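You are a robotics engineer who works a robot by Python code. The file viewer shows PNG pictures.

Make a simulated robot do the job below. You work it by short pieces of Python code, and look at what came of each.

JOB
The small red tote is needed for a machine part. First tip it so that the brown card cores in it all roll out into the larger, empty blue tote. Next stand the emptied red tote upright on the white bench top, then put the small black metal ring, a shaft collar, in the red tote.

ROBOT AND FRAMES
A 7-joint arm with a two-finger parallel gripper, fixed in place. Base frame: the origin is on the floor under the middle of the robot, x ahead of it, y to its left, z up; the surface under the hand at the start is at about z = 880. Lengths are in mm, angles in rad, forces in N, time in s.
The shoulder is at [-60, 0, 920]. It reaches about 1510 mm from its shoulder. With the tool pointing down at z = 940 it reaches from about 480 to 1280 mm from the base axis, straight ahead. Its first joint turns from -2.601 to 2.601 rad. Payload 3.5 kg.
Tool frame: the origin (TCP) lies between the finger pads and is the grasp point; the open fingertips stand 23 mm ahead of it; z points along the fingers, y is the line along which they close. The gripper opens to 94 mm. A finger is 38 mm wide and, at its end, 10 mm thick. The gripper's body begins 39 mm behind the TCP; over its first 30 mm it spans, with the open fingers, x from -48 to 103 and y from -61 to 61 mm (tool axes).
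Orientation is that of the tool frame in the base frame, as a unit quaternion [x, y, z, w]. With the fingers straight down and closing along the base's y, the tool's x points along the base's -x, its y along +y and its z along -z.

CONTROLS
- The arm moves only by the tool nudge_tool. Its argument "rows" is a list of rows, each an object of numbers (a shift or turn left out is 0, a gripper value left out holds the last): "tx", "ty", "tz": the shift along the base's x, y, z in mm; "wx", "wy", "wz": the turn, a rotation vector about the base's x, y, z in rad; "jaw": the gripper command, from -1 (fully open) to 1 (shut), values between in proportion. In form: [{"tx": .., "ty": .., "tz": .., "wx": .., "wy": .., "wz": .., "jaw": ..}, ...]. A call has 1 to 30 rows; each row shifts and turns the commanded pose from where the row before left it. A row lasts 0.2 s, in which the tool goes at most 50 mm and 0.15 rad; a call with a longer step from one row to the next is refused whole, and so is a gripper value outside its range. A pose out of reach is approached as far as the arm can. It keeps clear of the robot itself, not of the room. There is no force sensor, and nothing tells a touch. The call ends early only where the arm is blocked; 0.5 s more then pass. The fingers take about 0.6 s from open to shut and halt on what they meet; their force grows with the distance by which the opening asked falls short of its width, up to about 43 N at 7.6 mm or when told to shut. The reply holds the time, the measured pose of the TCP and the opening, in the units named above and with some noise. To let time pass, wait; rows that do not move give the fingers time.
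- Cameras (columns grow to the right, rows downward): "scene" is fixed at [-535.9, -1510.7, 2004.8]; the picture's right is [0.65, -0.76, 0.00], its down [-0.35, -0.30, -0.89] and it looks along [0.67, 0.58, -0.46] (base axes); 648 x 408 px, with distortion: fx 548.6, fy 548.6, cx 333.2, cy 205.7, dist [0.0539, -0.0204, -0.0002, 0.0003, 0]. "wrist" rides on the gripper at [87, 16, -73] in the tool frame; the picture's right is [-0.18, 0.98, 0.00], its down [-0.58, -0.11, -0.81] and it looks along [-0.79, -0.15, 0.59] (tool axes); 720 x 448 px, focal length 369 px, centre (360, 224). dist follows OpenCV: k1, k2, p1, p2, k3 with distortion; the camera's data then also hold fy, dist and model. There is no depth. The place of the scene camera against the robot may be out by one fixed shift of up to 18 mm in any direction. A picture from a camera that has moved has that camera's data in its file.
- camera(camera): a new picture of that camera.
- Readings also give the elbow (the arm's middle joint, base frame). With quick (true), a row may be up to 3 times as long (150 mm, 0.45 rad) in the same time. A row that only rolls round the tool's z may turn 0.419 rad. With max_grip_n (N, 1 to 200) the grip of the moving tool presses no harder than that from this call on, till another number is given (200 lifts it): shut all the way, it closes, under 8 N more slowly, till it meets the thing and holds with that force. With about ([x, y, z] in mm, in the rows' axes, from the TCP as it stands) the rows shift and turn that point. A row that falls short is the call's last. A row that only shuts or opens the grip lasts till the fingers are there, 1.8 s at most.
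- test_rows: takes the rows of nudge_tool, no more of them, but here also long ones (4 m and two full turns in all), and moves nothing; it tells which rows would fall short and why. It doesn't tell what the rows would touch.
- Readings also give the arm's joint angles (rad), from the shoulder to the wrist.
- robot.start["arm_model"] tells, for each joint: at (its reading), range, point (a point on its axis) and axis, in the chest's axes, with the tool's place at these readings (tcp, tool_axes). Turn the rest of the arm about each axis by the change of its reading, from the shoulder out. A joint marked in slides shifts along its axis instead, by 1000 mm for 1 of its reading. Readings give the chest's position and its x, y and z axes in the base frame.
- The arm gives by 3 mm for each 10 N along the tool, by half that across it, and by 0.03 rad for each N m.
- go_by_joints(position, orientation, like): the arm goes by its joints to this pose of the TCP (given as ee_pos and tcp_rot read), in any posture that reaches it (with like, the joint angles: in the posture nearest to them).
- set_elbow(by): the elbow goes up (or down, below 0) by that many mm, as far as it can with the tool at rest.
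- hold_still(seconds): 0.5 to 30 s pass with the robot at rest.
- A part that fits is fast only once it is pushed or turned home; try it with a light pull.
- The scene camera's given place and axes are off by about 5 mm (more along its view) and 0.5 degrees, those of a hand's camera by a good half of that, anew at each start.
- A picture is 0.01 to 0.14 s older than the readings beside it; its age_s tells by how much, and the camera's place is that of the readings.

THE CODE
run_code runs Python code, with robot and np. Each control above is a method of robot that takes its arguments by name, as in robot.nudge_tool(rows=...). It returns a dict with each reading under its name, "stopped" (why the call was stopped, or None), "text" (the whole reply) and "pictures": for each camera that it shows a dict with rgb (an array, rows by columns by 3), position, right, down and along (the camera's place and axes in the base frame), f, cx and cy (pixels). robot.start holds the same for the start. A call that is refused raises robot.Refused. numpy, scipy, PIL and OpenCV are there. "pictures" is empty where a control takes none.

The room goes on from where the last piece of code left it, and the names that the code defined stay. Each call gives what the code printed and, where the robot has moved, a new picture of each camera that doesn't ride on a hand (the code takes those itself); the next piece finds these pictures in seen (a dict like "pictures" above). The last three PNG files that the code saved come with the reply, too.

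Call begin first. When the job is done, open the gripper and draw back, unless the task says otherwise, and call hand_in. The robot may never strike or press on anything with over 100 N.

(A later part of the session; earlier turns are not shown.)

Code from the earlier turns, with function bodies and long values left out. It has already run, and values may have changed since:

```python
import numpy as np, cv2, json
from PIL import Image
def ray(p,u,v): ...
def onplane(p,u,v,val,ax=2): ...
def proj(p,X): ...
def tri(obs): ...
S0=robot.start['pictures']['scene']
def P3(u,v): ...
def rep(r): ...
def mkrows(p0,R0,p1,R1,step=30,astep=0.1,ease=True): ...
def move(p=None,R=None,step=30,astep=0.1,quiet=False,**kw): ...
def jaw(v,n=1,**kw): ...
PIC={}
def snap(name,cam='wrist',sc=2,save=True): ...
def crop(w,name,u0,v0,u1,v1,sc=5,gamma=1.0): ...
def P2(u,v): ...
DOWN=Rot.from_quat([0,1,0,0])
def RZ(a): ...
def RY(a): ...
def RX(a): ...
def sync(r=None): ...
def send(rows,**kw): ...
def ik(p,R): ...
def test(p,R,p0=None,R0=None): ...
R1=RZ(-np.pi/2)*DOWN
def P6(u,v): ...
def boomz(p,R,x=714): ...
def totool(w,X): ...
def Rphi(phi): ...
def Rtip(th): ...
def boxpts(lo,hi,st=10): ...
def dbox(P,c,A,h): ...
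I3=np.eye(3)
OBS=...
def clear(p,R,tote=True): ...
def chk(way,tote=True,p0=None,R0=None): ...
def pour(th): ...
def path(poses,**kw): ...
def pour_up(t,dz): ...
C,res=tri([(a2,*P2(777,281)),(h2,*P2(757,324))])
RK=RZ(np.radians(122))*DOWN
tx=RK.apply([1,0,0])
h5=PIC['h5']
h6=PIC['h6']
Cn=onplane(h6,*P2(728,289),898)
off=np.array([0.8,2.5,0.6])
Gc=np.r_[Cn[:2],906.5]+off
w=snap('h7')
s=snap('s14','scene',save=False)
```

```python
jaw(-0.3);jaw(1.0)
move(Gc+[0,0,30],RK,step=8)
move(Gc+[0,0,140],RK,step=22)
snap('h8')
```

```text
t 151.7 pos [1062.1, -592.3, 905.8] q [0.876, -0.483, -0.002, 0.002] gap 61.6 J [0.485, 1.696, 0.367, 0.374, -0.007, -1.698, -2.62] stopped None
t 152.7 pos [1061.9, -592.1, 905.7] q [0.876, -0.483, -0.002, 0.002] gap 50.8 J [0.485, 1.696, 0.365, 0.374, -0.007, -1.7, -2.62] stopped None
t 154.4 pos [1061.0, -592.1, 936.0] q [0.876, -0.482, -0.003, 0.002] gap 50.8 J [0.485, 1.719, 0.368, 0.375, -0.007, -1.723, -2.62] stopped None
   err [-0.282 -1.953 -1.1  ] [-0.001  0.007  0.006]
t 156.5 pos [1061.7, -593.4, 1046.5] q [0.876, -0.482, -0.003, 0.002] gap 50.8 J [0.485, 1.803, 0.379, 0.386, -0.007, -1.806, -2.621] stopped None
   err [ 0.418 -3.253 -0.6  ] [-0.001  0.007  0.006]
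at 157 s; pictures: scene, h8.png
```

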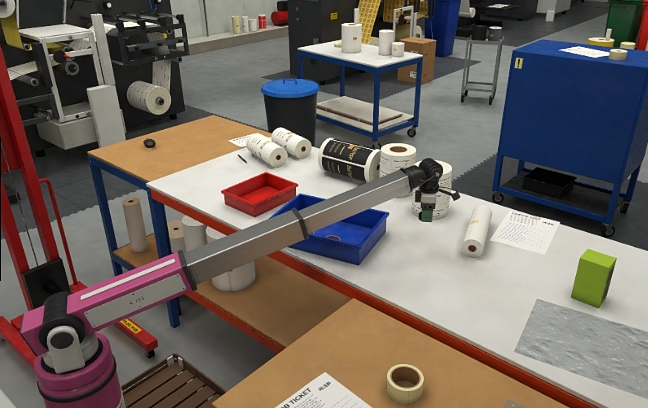

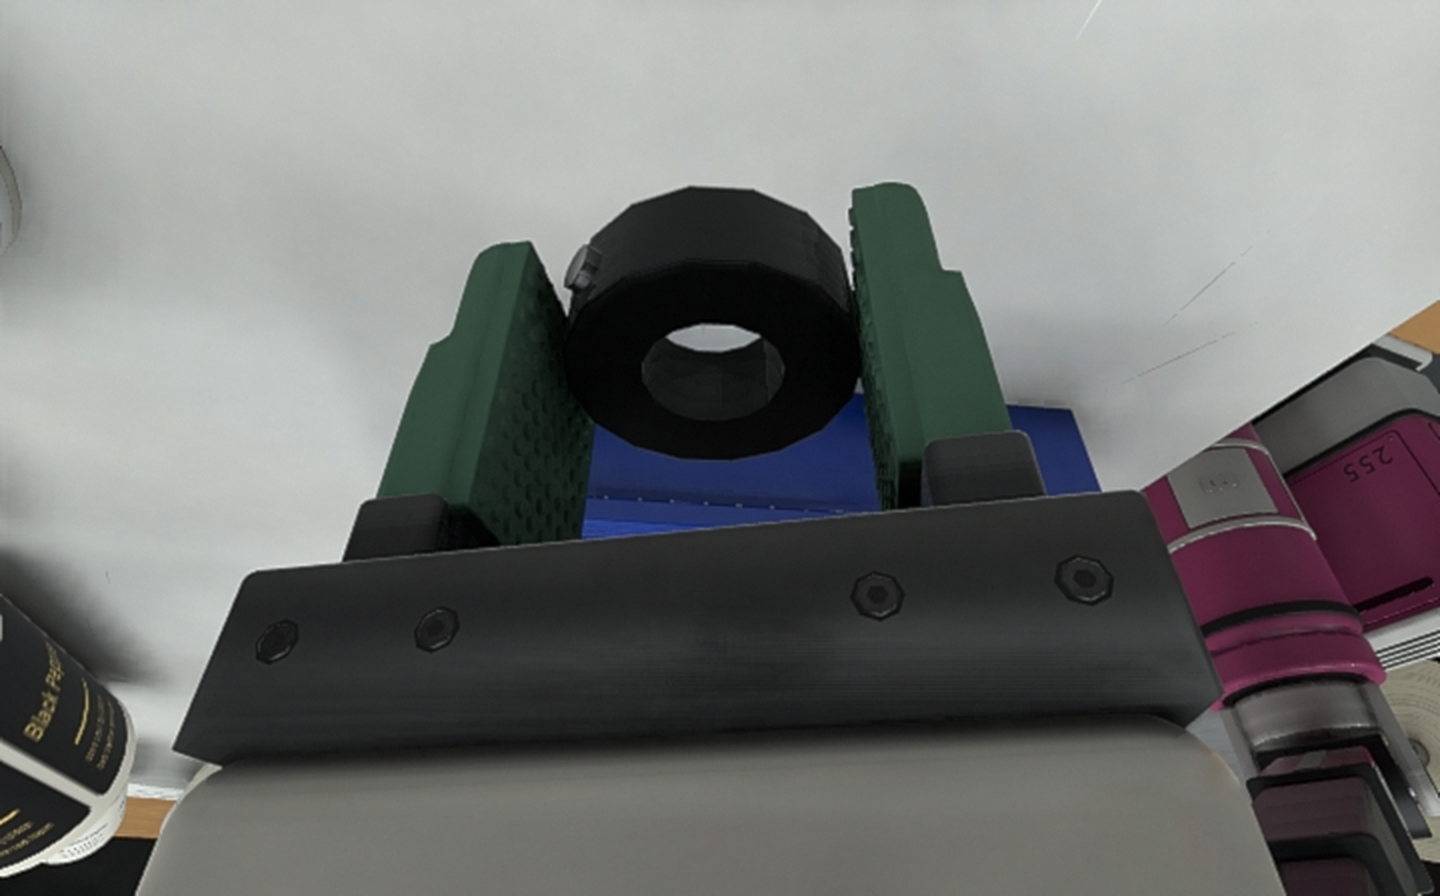

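```python
OBS['red']=[(np.array([940,207+s*101,913.]),I3,np.array([137,6,33.])) for s in(-1,1)]+[(np.array([940+s*131,207,913.]),I3,np.array([6,107,33.])) for s in(-1,1)]
way=[([1000,-200,1050],RZ(np.radians(60))*DOWN),([950,209,1030],DOWN),([950,209,910],DOWN)]
rows=chk(way,tote=False);print(robot.test_rows(rows=rows)['text'])
move(*way[0],step=30,astep=0.1)
move(*way[1],step=30,astep=0.1)
move([950,209,965],DOWN,step=15)
w=snap('i1')
s=snap('s15','scene',save=False);crop(s,'s15c',190,120,330,240,8)
print(proj(w,[[1065,302,884],[1065,111,884]])*2)
```

```text
[1000. -200. 1050.] {} q5,6,7 end [ 0.    -1.844 -1.234] q6min -1.84
[ 950.  209. 1030.] {} q5,6,7 end [ 0.    -1.837  0.204] q6min -1.85
[950. 209. 910.] {'hand-bench': 69, 'hand-red': 27, 'boom-red': 57} q5,6,7 end [-0.    -1.726  0.204] q6min -1.84
every row is in reach
t 160.8 pos [998.8, -201.5, 1049.6] q [-0.505, 0.863, 0.005, -0.003] gap 50.8 J [0.188, 1.845, 0.288, 0.293, 0.003, -1.854, -1.244] stopped None
   err [-1.2 -1.5 -0.4] [0.006 0.01  0.012]
t 165.3 pos [950.6, 206.2, 1031.3] q [-0.005, 1.0, 0.001, 0.0] gap 50.8 J [-0.201, 1.84, 0.262, 0.267, 0.003, -1.838, 0.19] stopped None
   err [ 0.6 -2.8  1.3] [0.002 0.    0.01 ]
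t 167.3 pos [951.0, 206.5, 965.0] q [-0.005, 1.0, 0.0, 0.0] gap 50.8 J [-0.201, 1.78, 0.255, 0.26, 0.003, -1.778, 0.19] stopped None
   err [ 1.  -2.5  0. ] [0.   0.   0.01]
[[1070.788  395.69 ]
 [ 516.301  456.294]]
at 167 s; pictures: scene, i1.png, s15c.png
```

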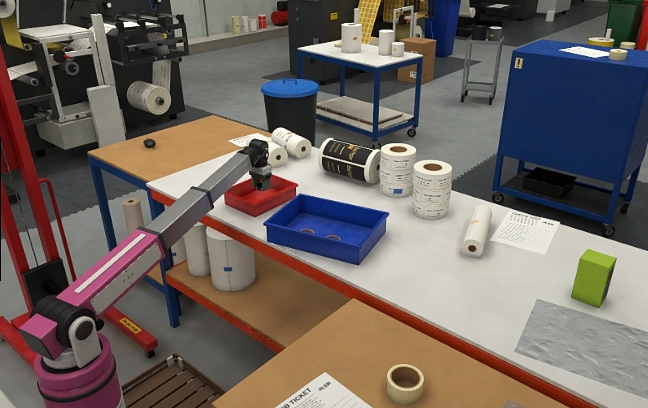

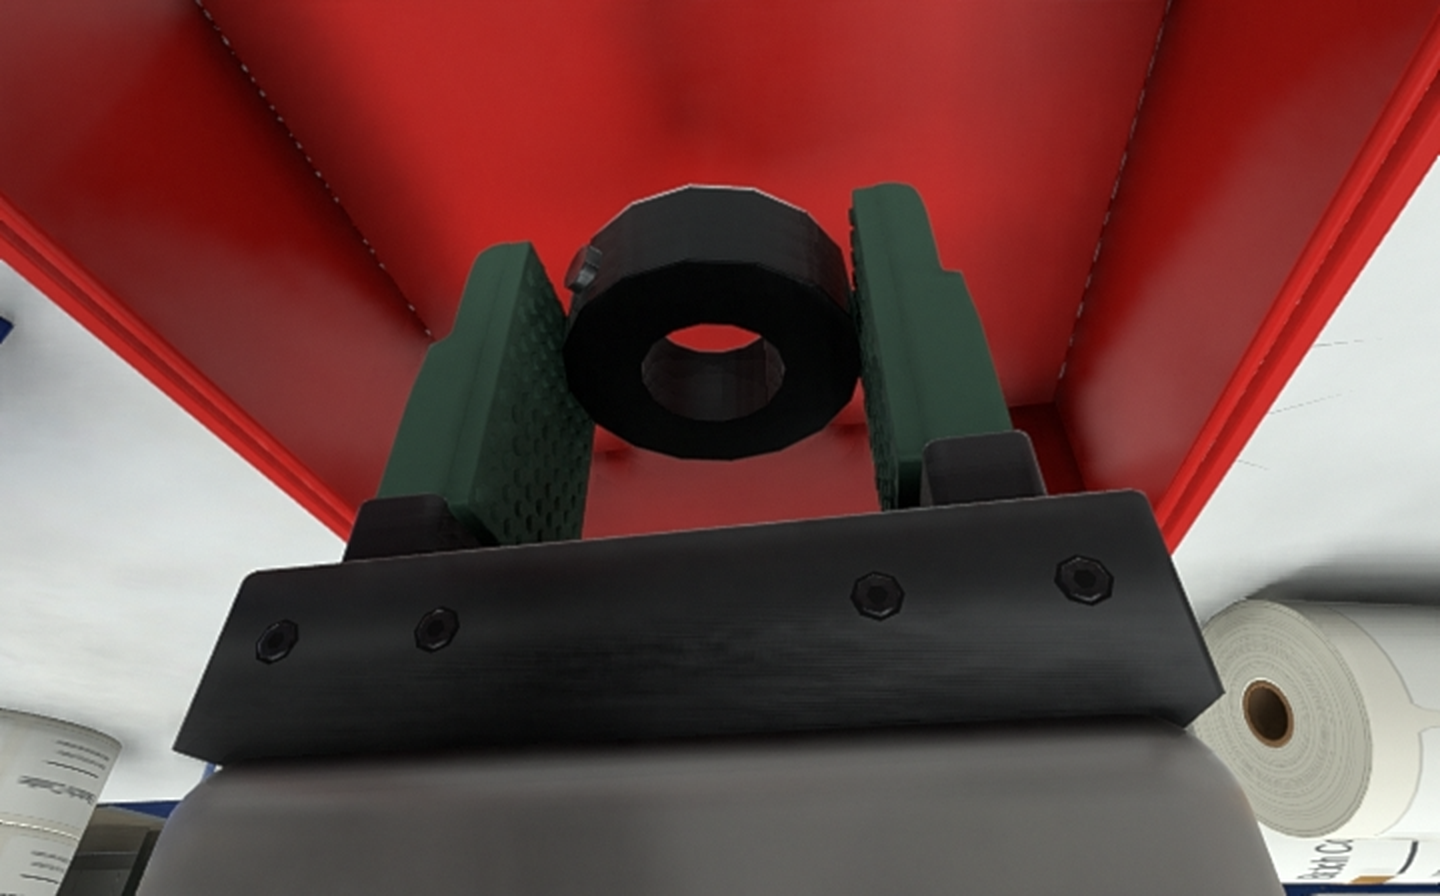

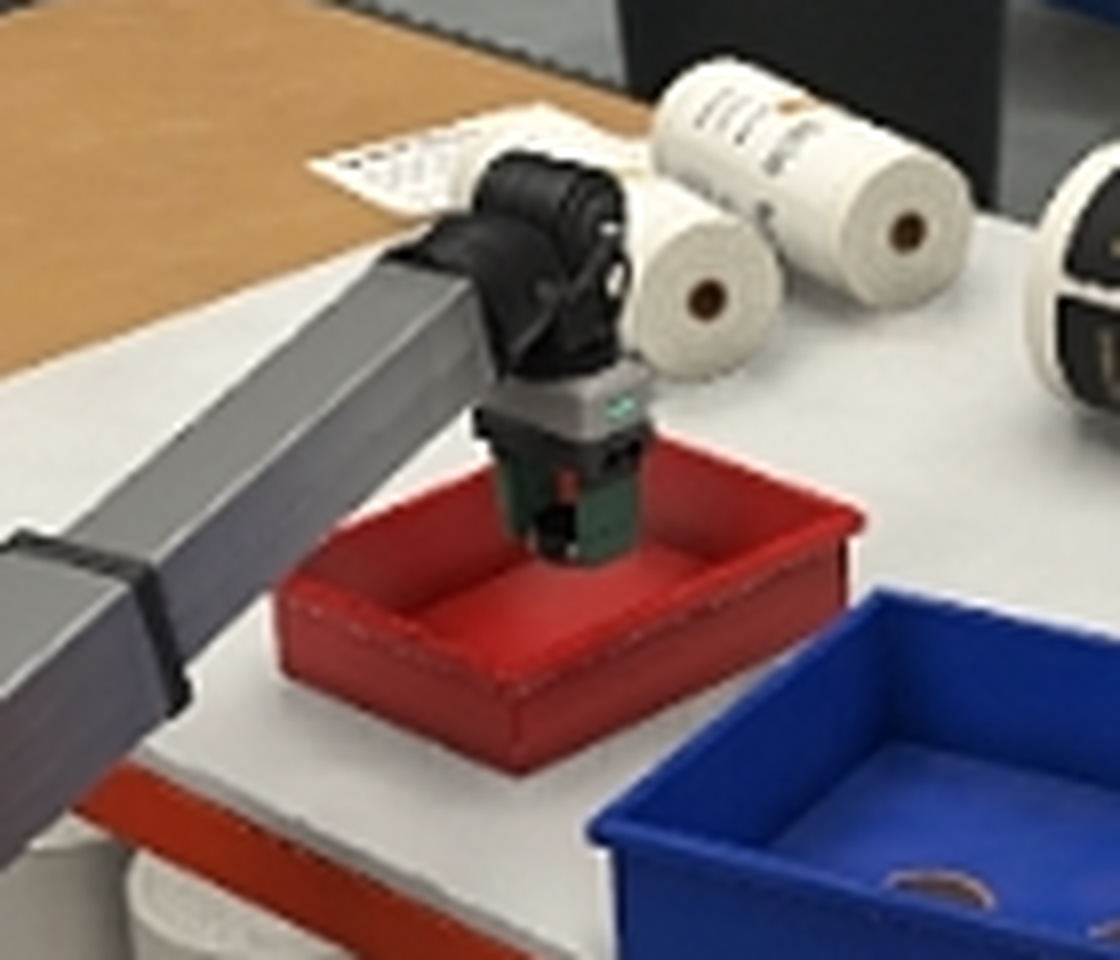

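```python
move([950,209,920],DOWN,step=10)
for z in (915,912,910,908,906):
    r=move([950,209,z],DOWN,step=5,quiet=True)
    print(z,r['ee_pos'],r['finger_gap'],r['joint angles'])
    if r['ee_pos'][2]-z>1.8: break
snap('i2')
```

```text
t 169.2 pos [951.6, 205.1, 920.5] q [-0.005, 1.0, 0.0, -0.001] gap 50.8 J [-0.201, 1.738, 0.25, 0.255, 0.003, -1.737, 0.19] stopped None
   err [ 1.6 -3.9  0.5] [0.    0.002 0.01 ]
915 [950.1, 206.7, 915.9] 50.8 [-0.201, 1.733, 0.25, 0.255, 0.003, -1.731, 0.19]
912 [950.8, 205.5, 913.2] 50.8 [-0.201, 1.73, 0.25, 0.255, 0.003, -1.728, 0.19]
910 [950.5, 205.6, 911.4] 50.8 [-0.201, 1.728, 0.25, 0.255, 0.003, -1.726, 0.19]
908 [950.8, 205.7, 911.2] 50.8 [-0.201, 1.728, 0.25, 0.255, 0.003, -1.726, 0.19]
at 172 s; pictures: scene, i2.png
```

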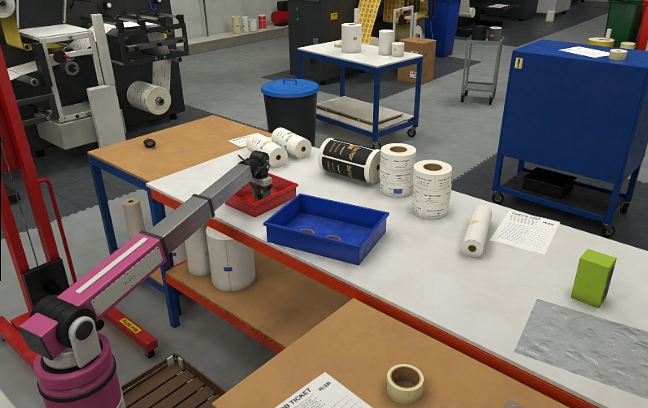

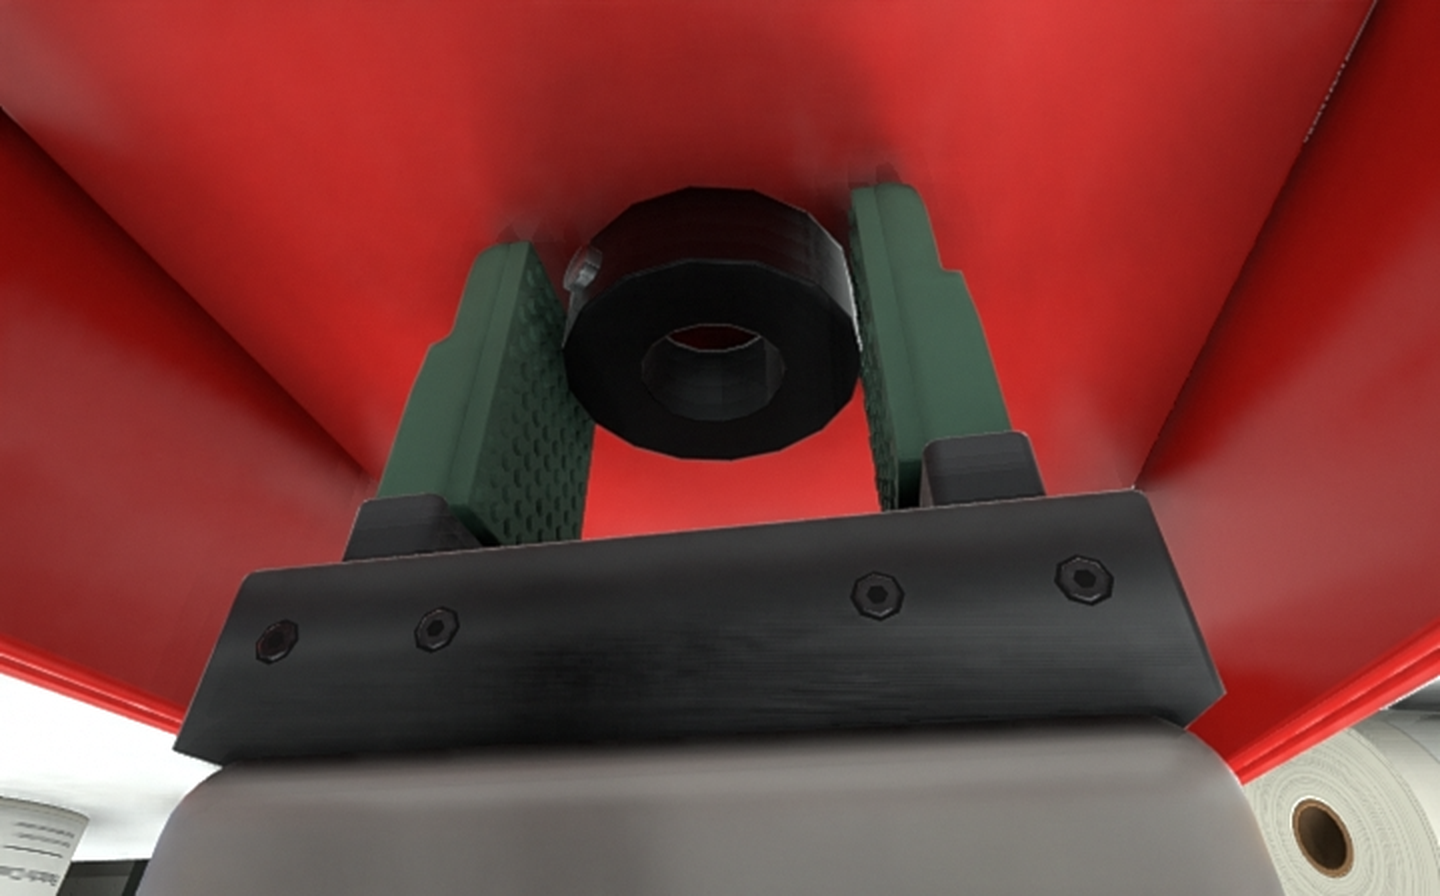

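```python
move([950,209,910],DOWN,quiet=True)
jaw(-0.35);jaw(-1)
move([950,209,1040],DOWN,step=18)
move([930,380,1100],R1,step=30,astep=0.12)
robot.hold_still(seconds=3)
snap('j1')
move([960,520,1130],R1,step=30)
robot.hold_still(seconds=2)
s=snap('s16','scene',save=False);crop(s,'s16c',180,100,500,300,5)
d=np.abs(s['rgb'].astype(float)-S0['rgb'].astype(float)).max(2)
Image.fromarray(np.clip(d*3,0,255).astype(np.uint8)).resize((1296,816)).save('diff.png')
```

```text
t 172.8 pos [949.5, 206.7, 910.9] q [-0.005, 1.0, 0.0, -0.001] gap 63.0 J [-0.201, 1.728, 0.25, 0.255, 0.002, -1.728, 0.19] stopped None
t 173.4 pos [950.2, 206.4, 911.0] q [-0.005, 1.0, 0.0, 0.0] gap 93.9 J [-0.201, 1.728, 0.25, 0.255, 0.002, -1.728, 0.19] stopped None
t 176.1 pos [950.9, 207.0, 1041.2] q [-0.005, 1.0, 0.0, 0.0] gap 93.9 J [-0.201, 1.848, 0.264, 0.269, 0.002, -1.847, 0.19] stopped None
   err [ 0.9 -2.   1.2] [0.   0.   0.01]
t 179.9 pos [930.9, 376.8, 1100.1] q [0.705, 0.709, 0.0, 0.006] gap 93.9 J [-0.365, 1.892, 0.286, 0.291, -0.009, -1.888, 1.927] stopped None
   err [ 0.9 -3.2  0.1] [-0.008 -0.008  0.006]
t 184.9 pos [960.9, 517.3, 1129.5] q [0.704, 0.71, 0.0, 0.004] gap 93.9 J [-0.469, 1.894, 0.332, 0.335, -0.009, -1.89, 2.032] stopped None
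   err [ 0.9 -2.7 -0.5] [-0.006 -0.006  0.008]
at 187 s; pictures: scene, j1.png, s16c.png, diff.png
```

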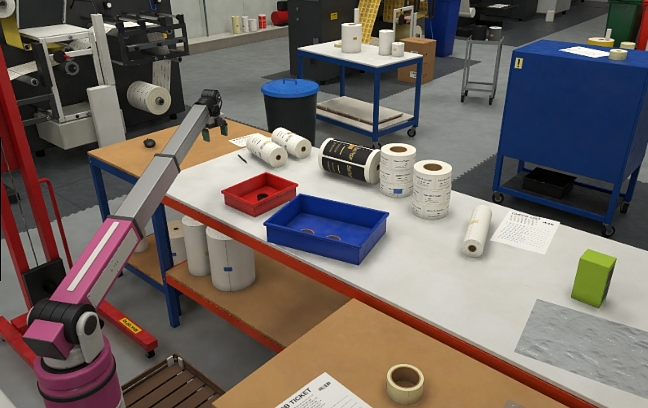

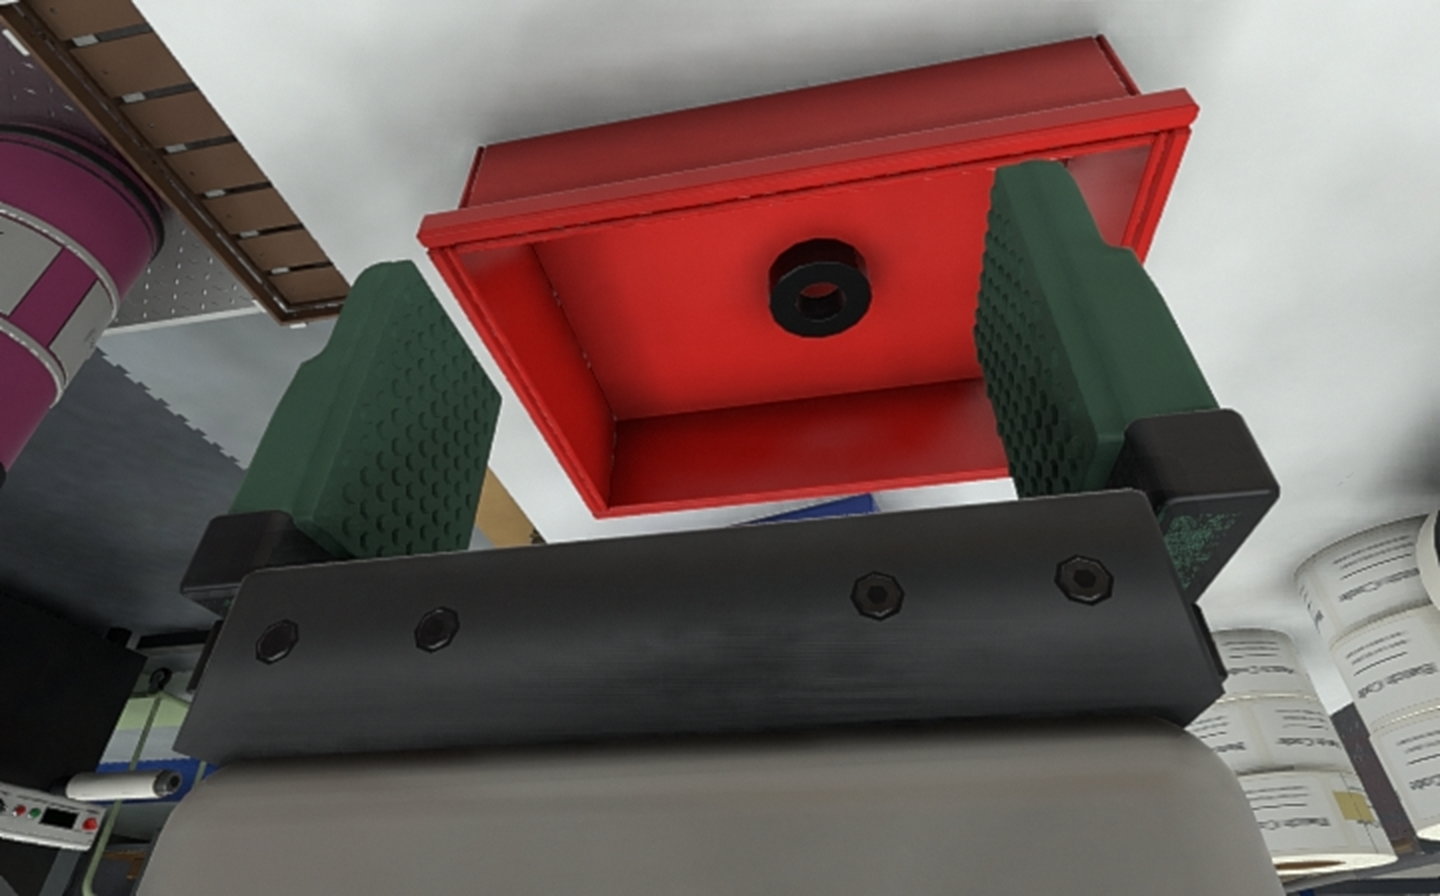

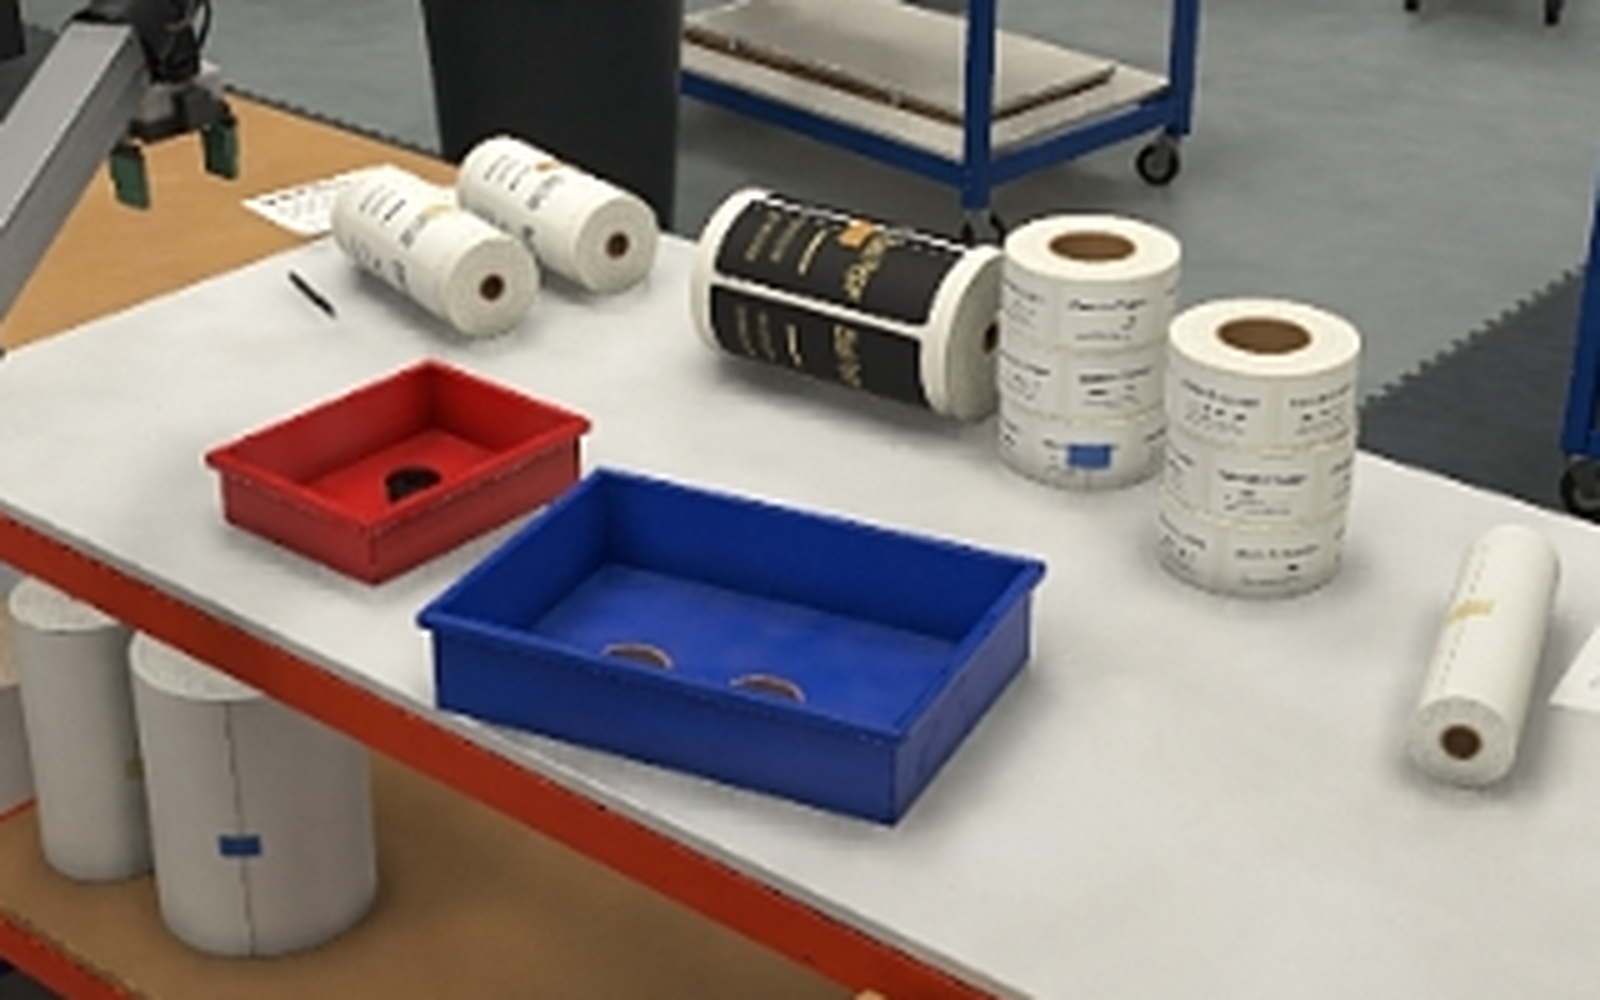

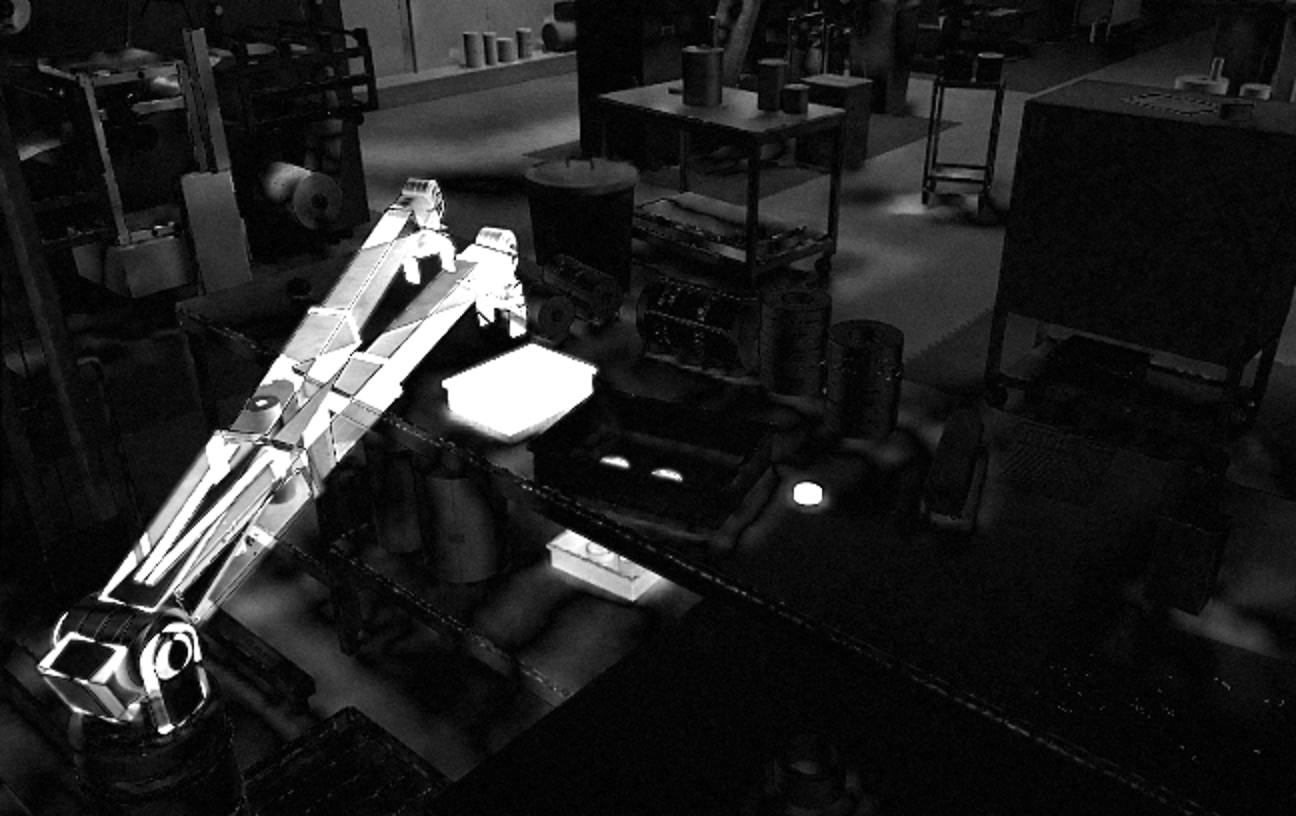

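Request:
hand_in()

```text
Handed in.
```

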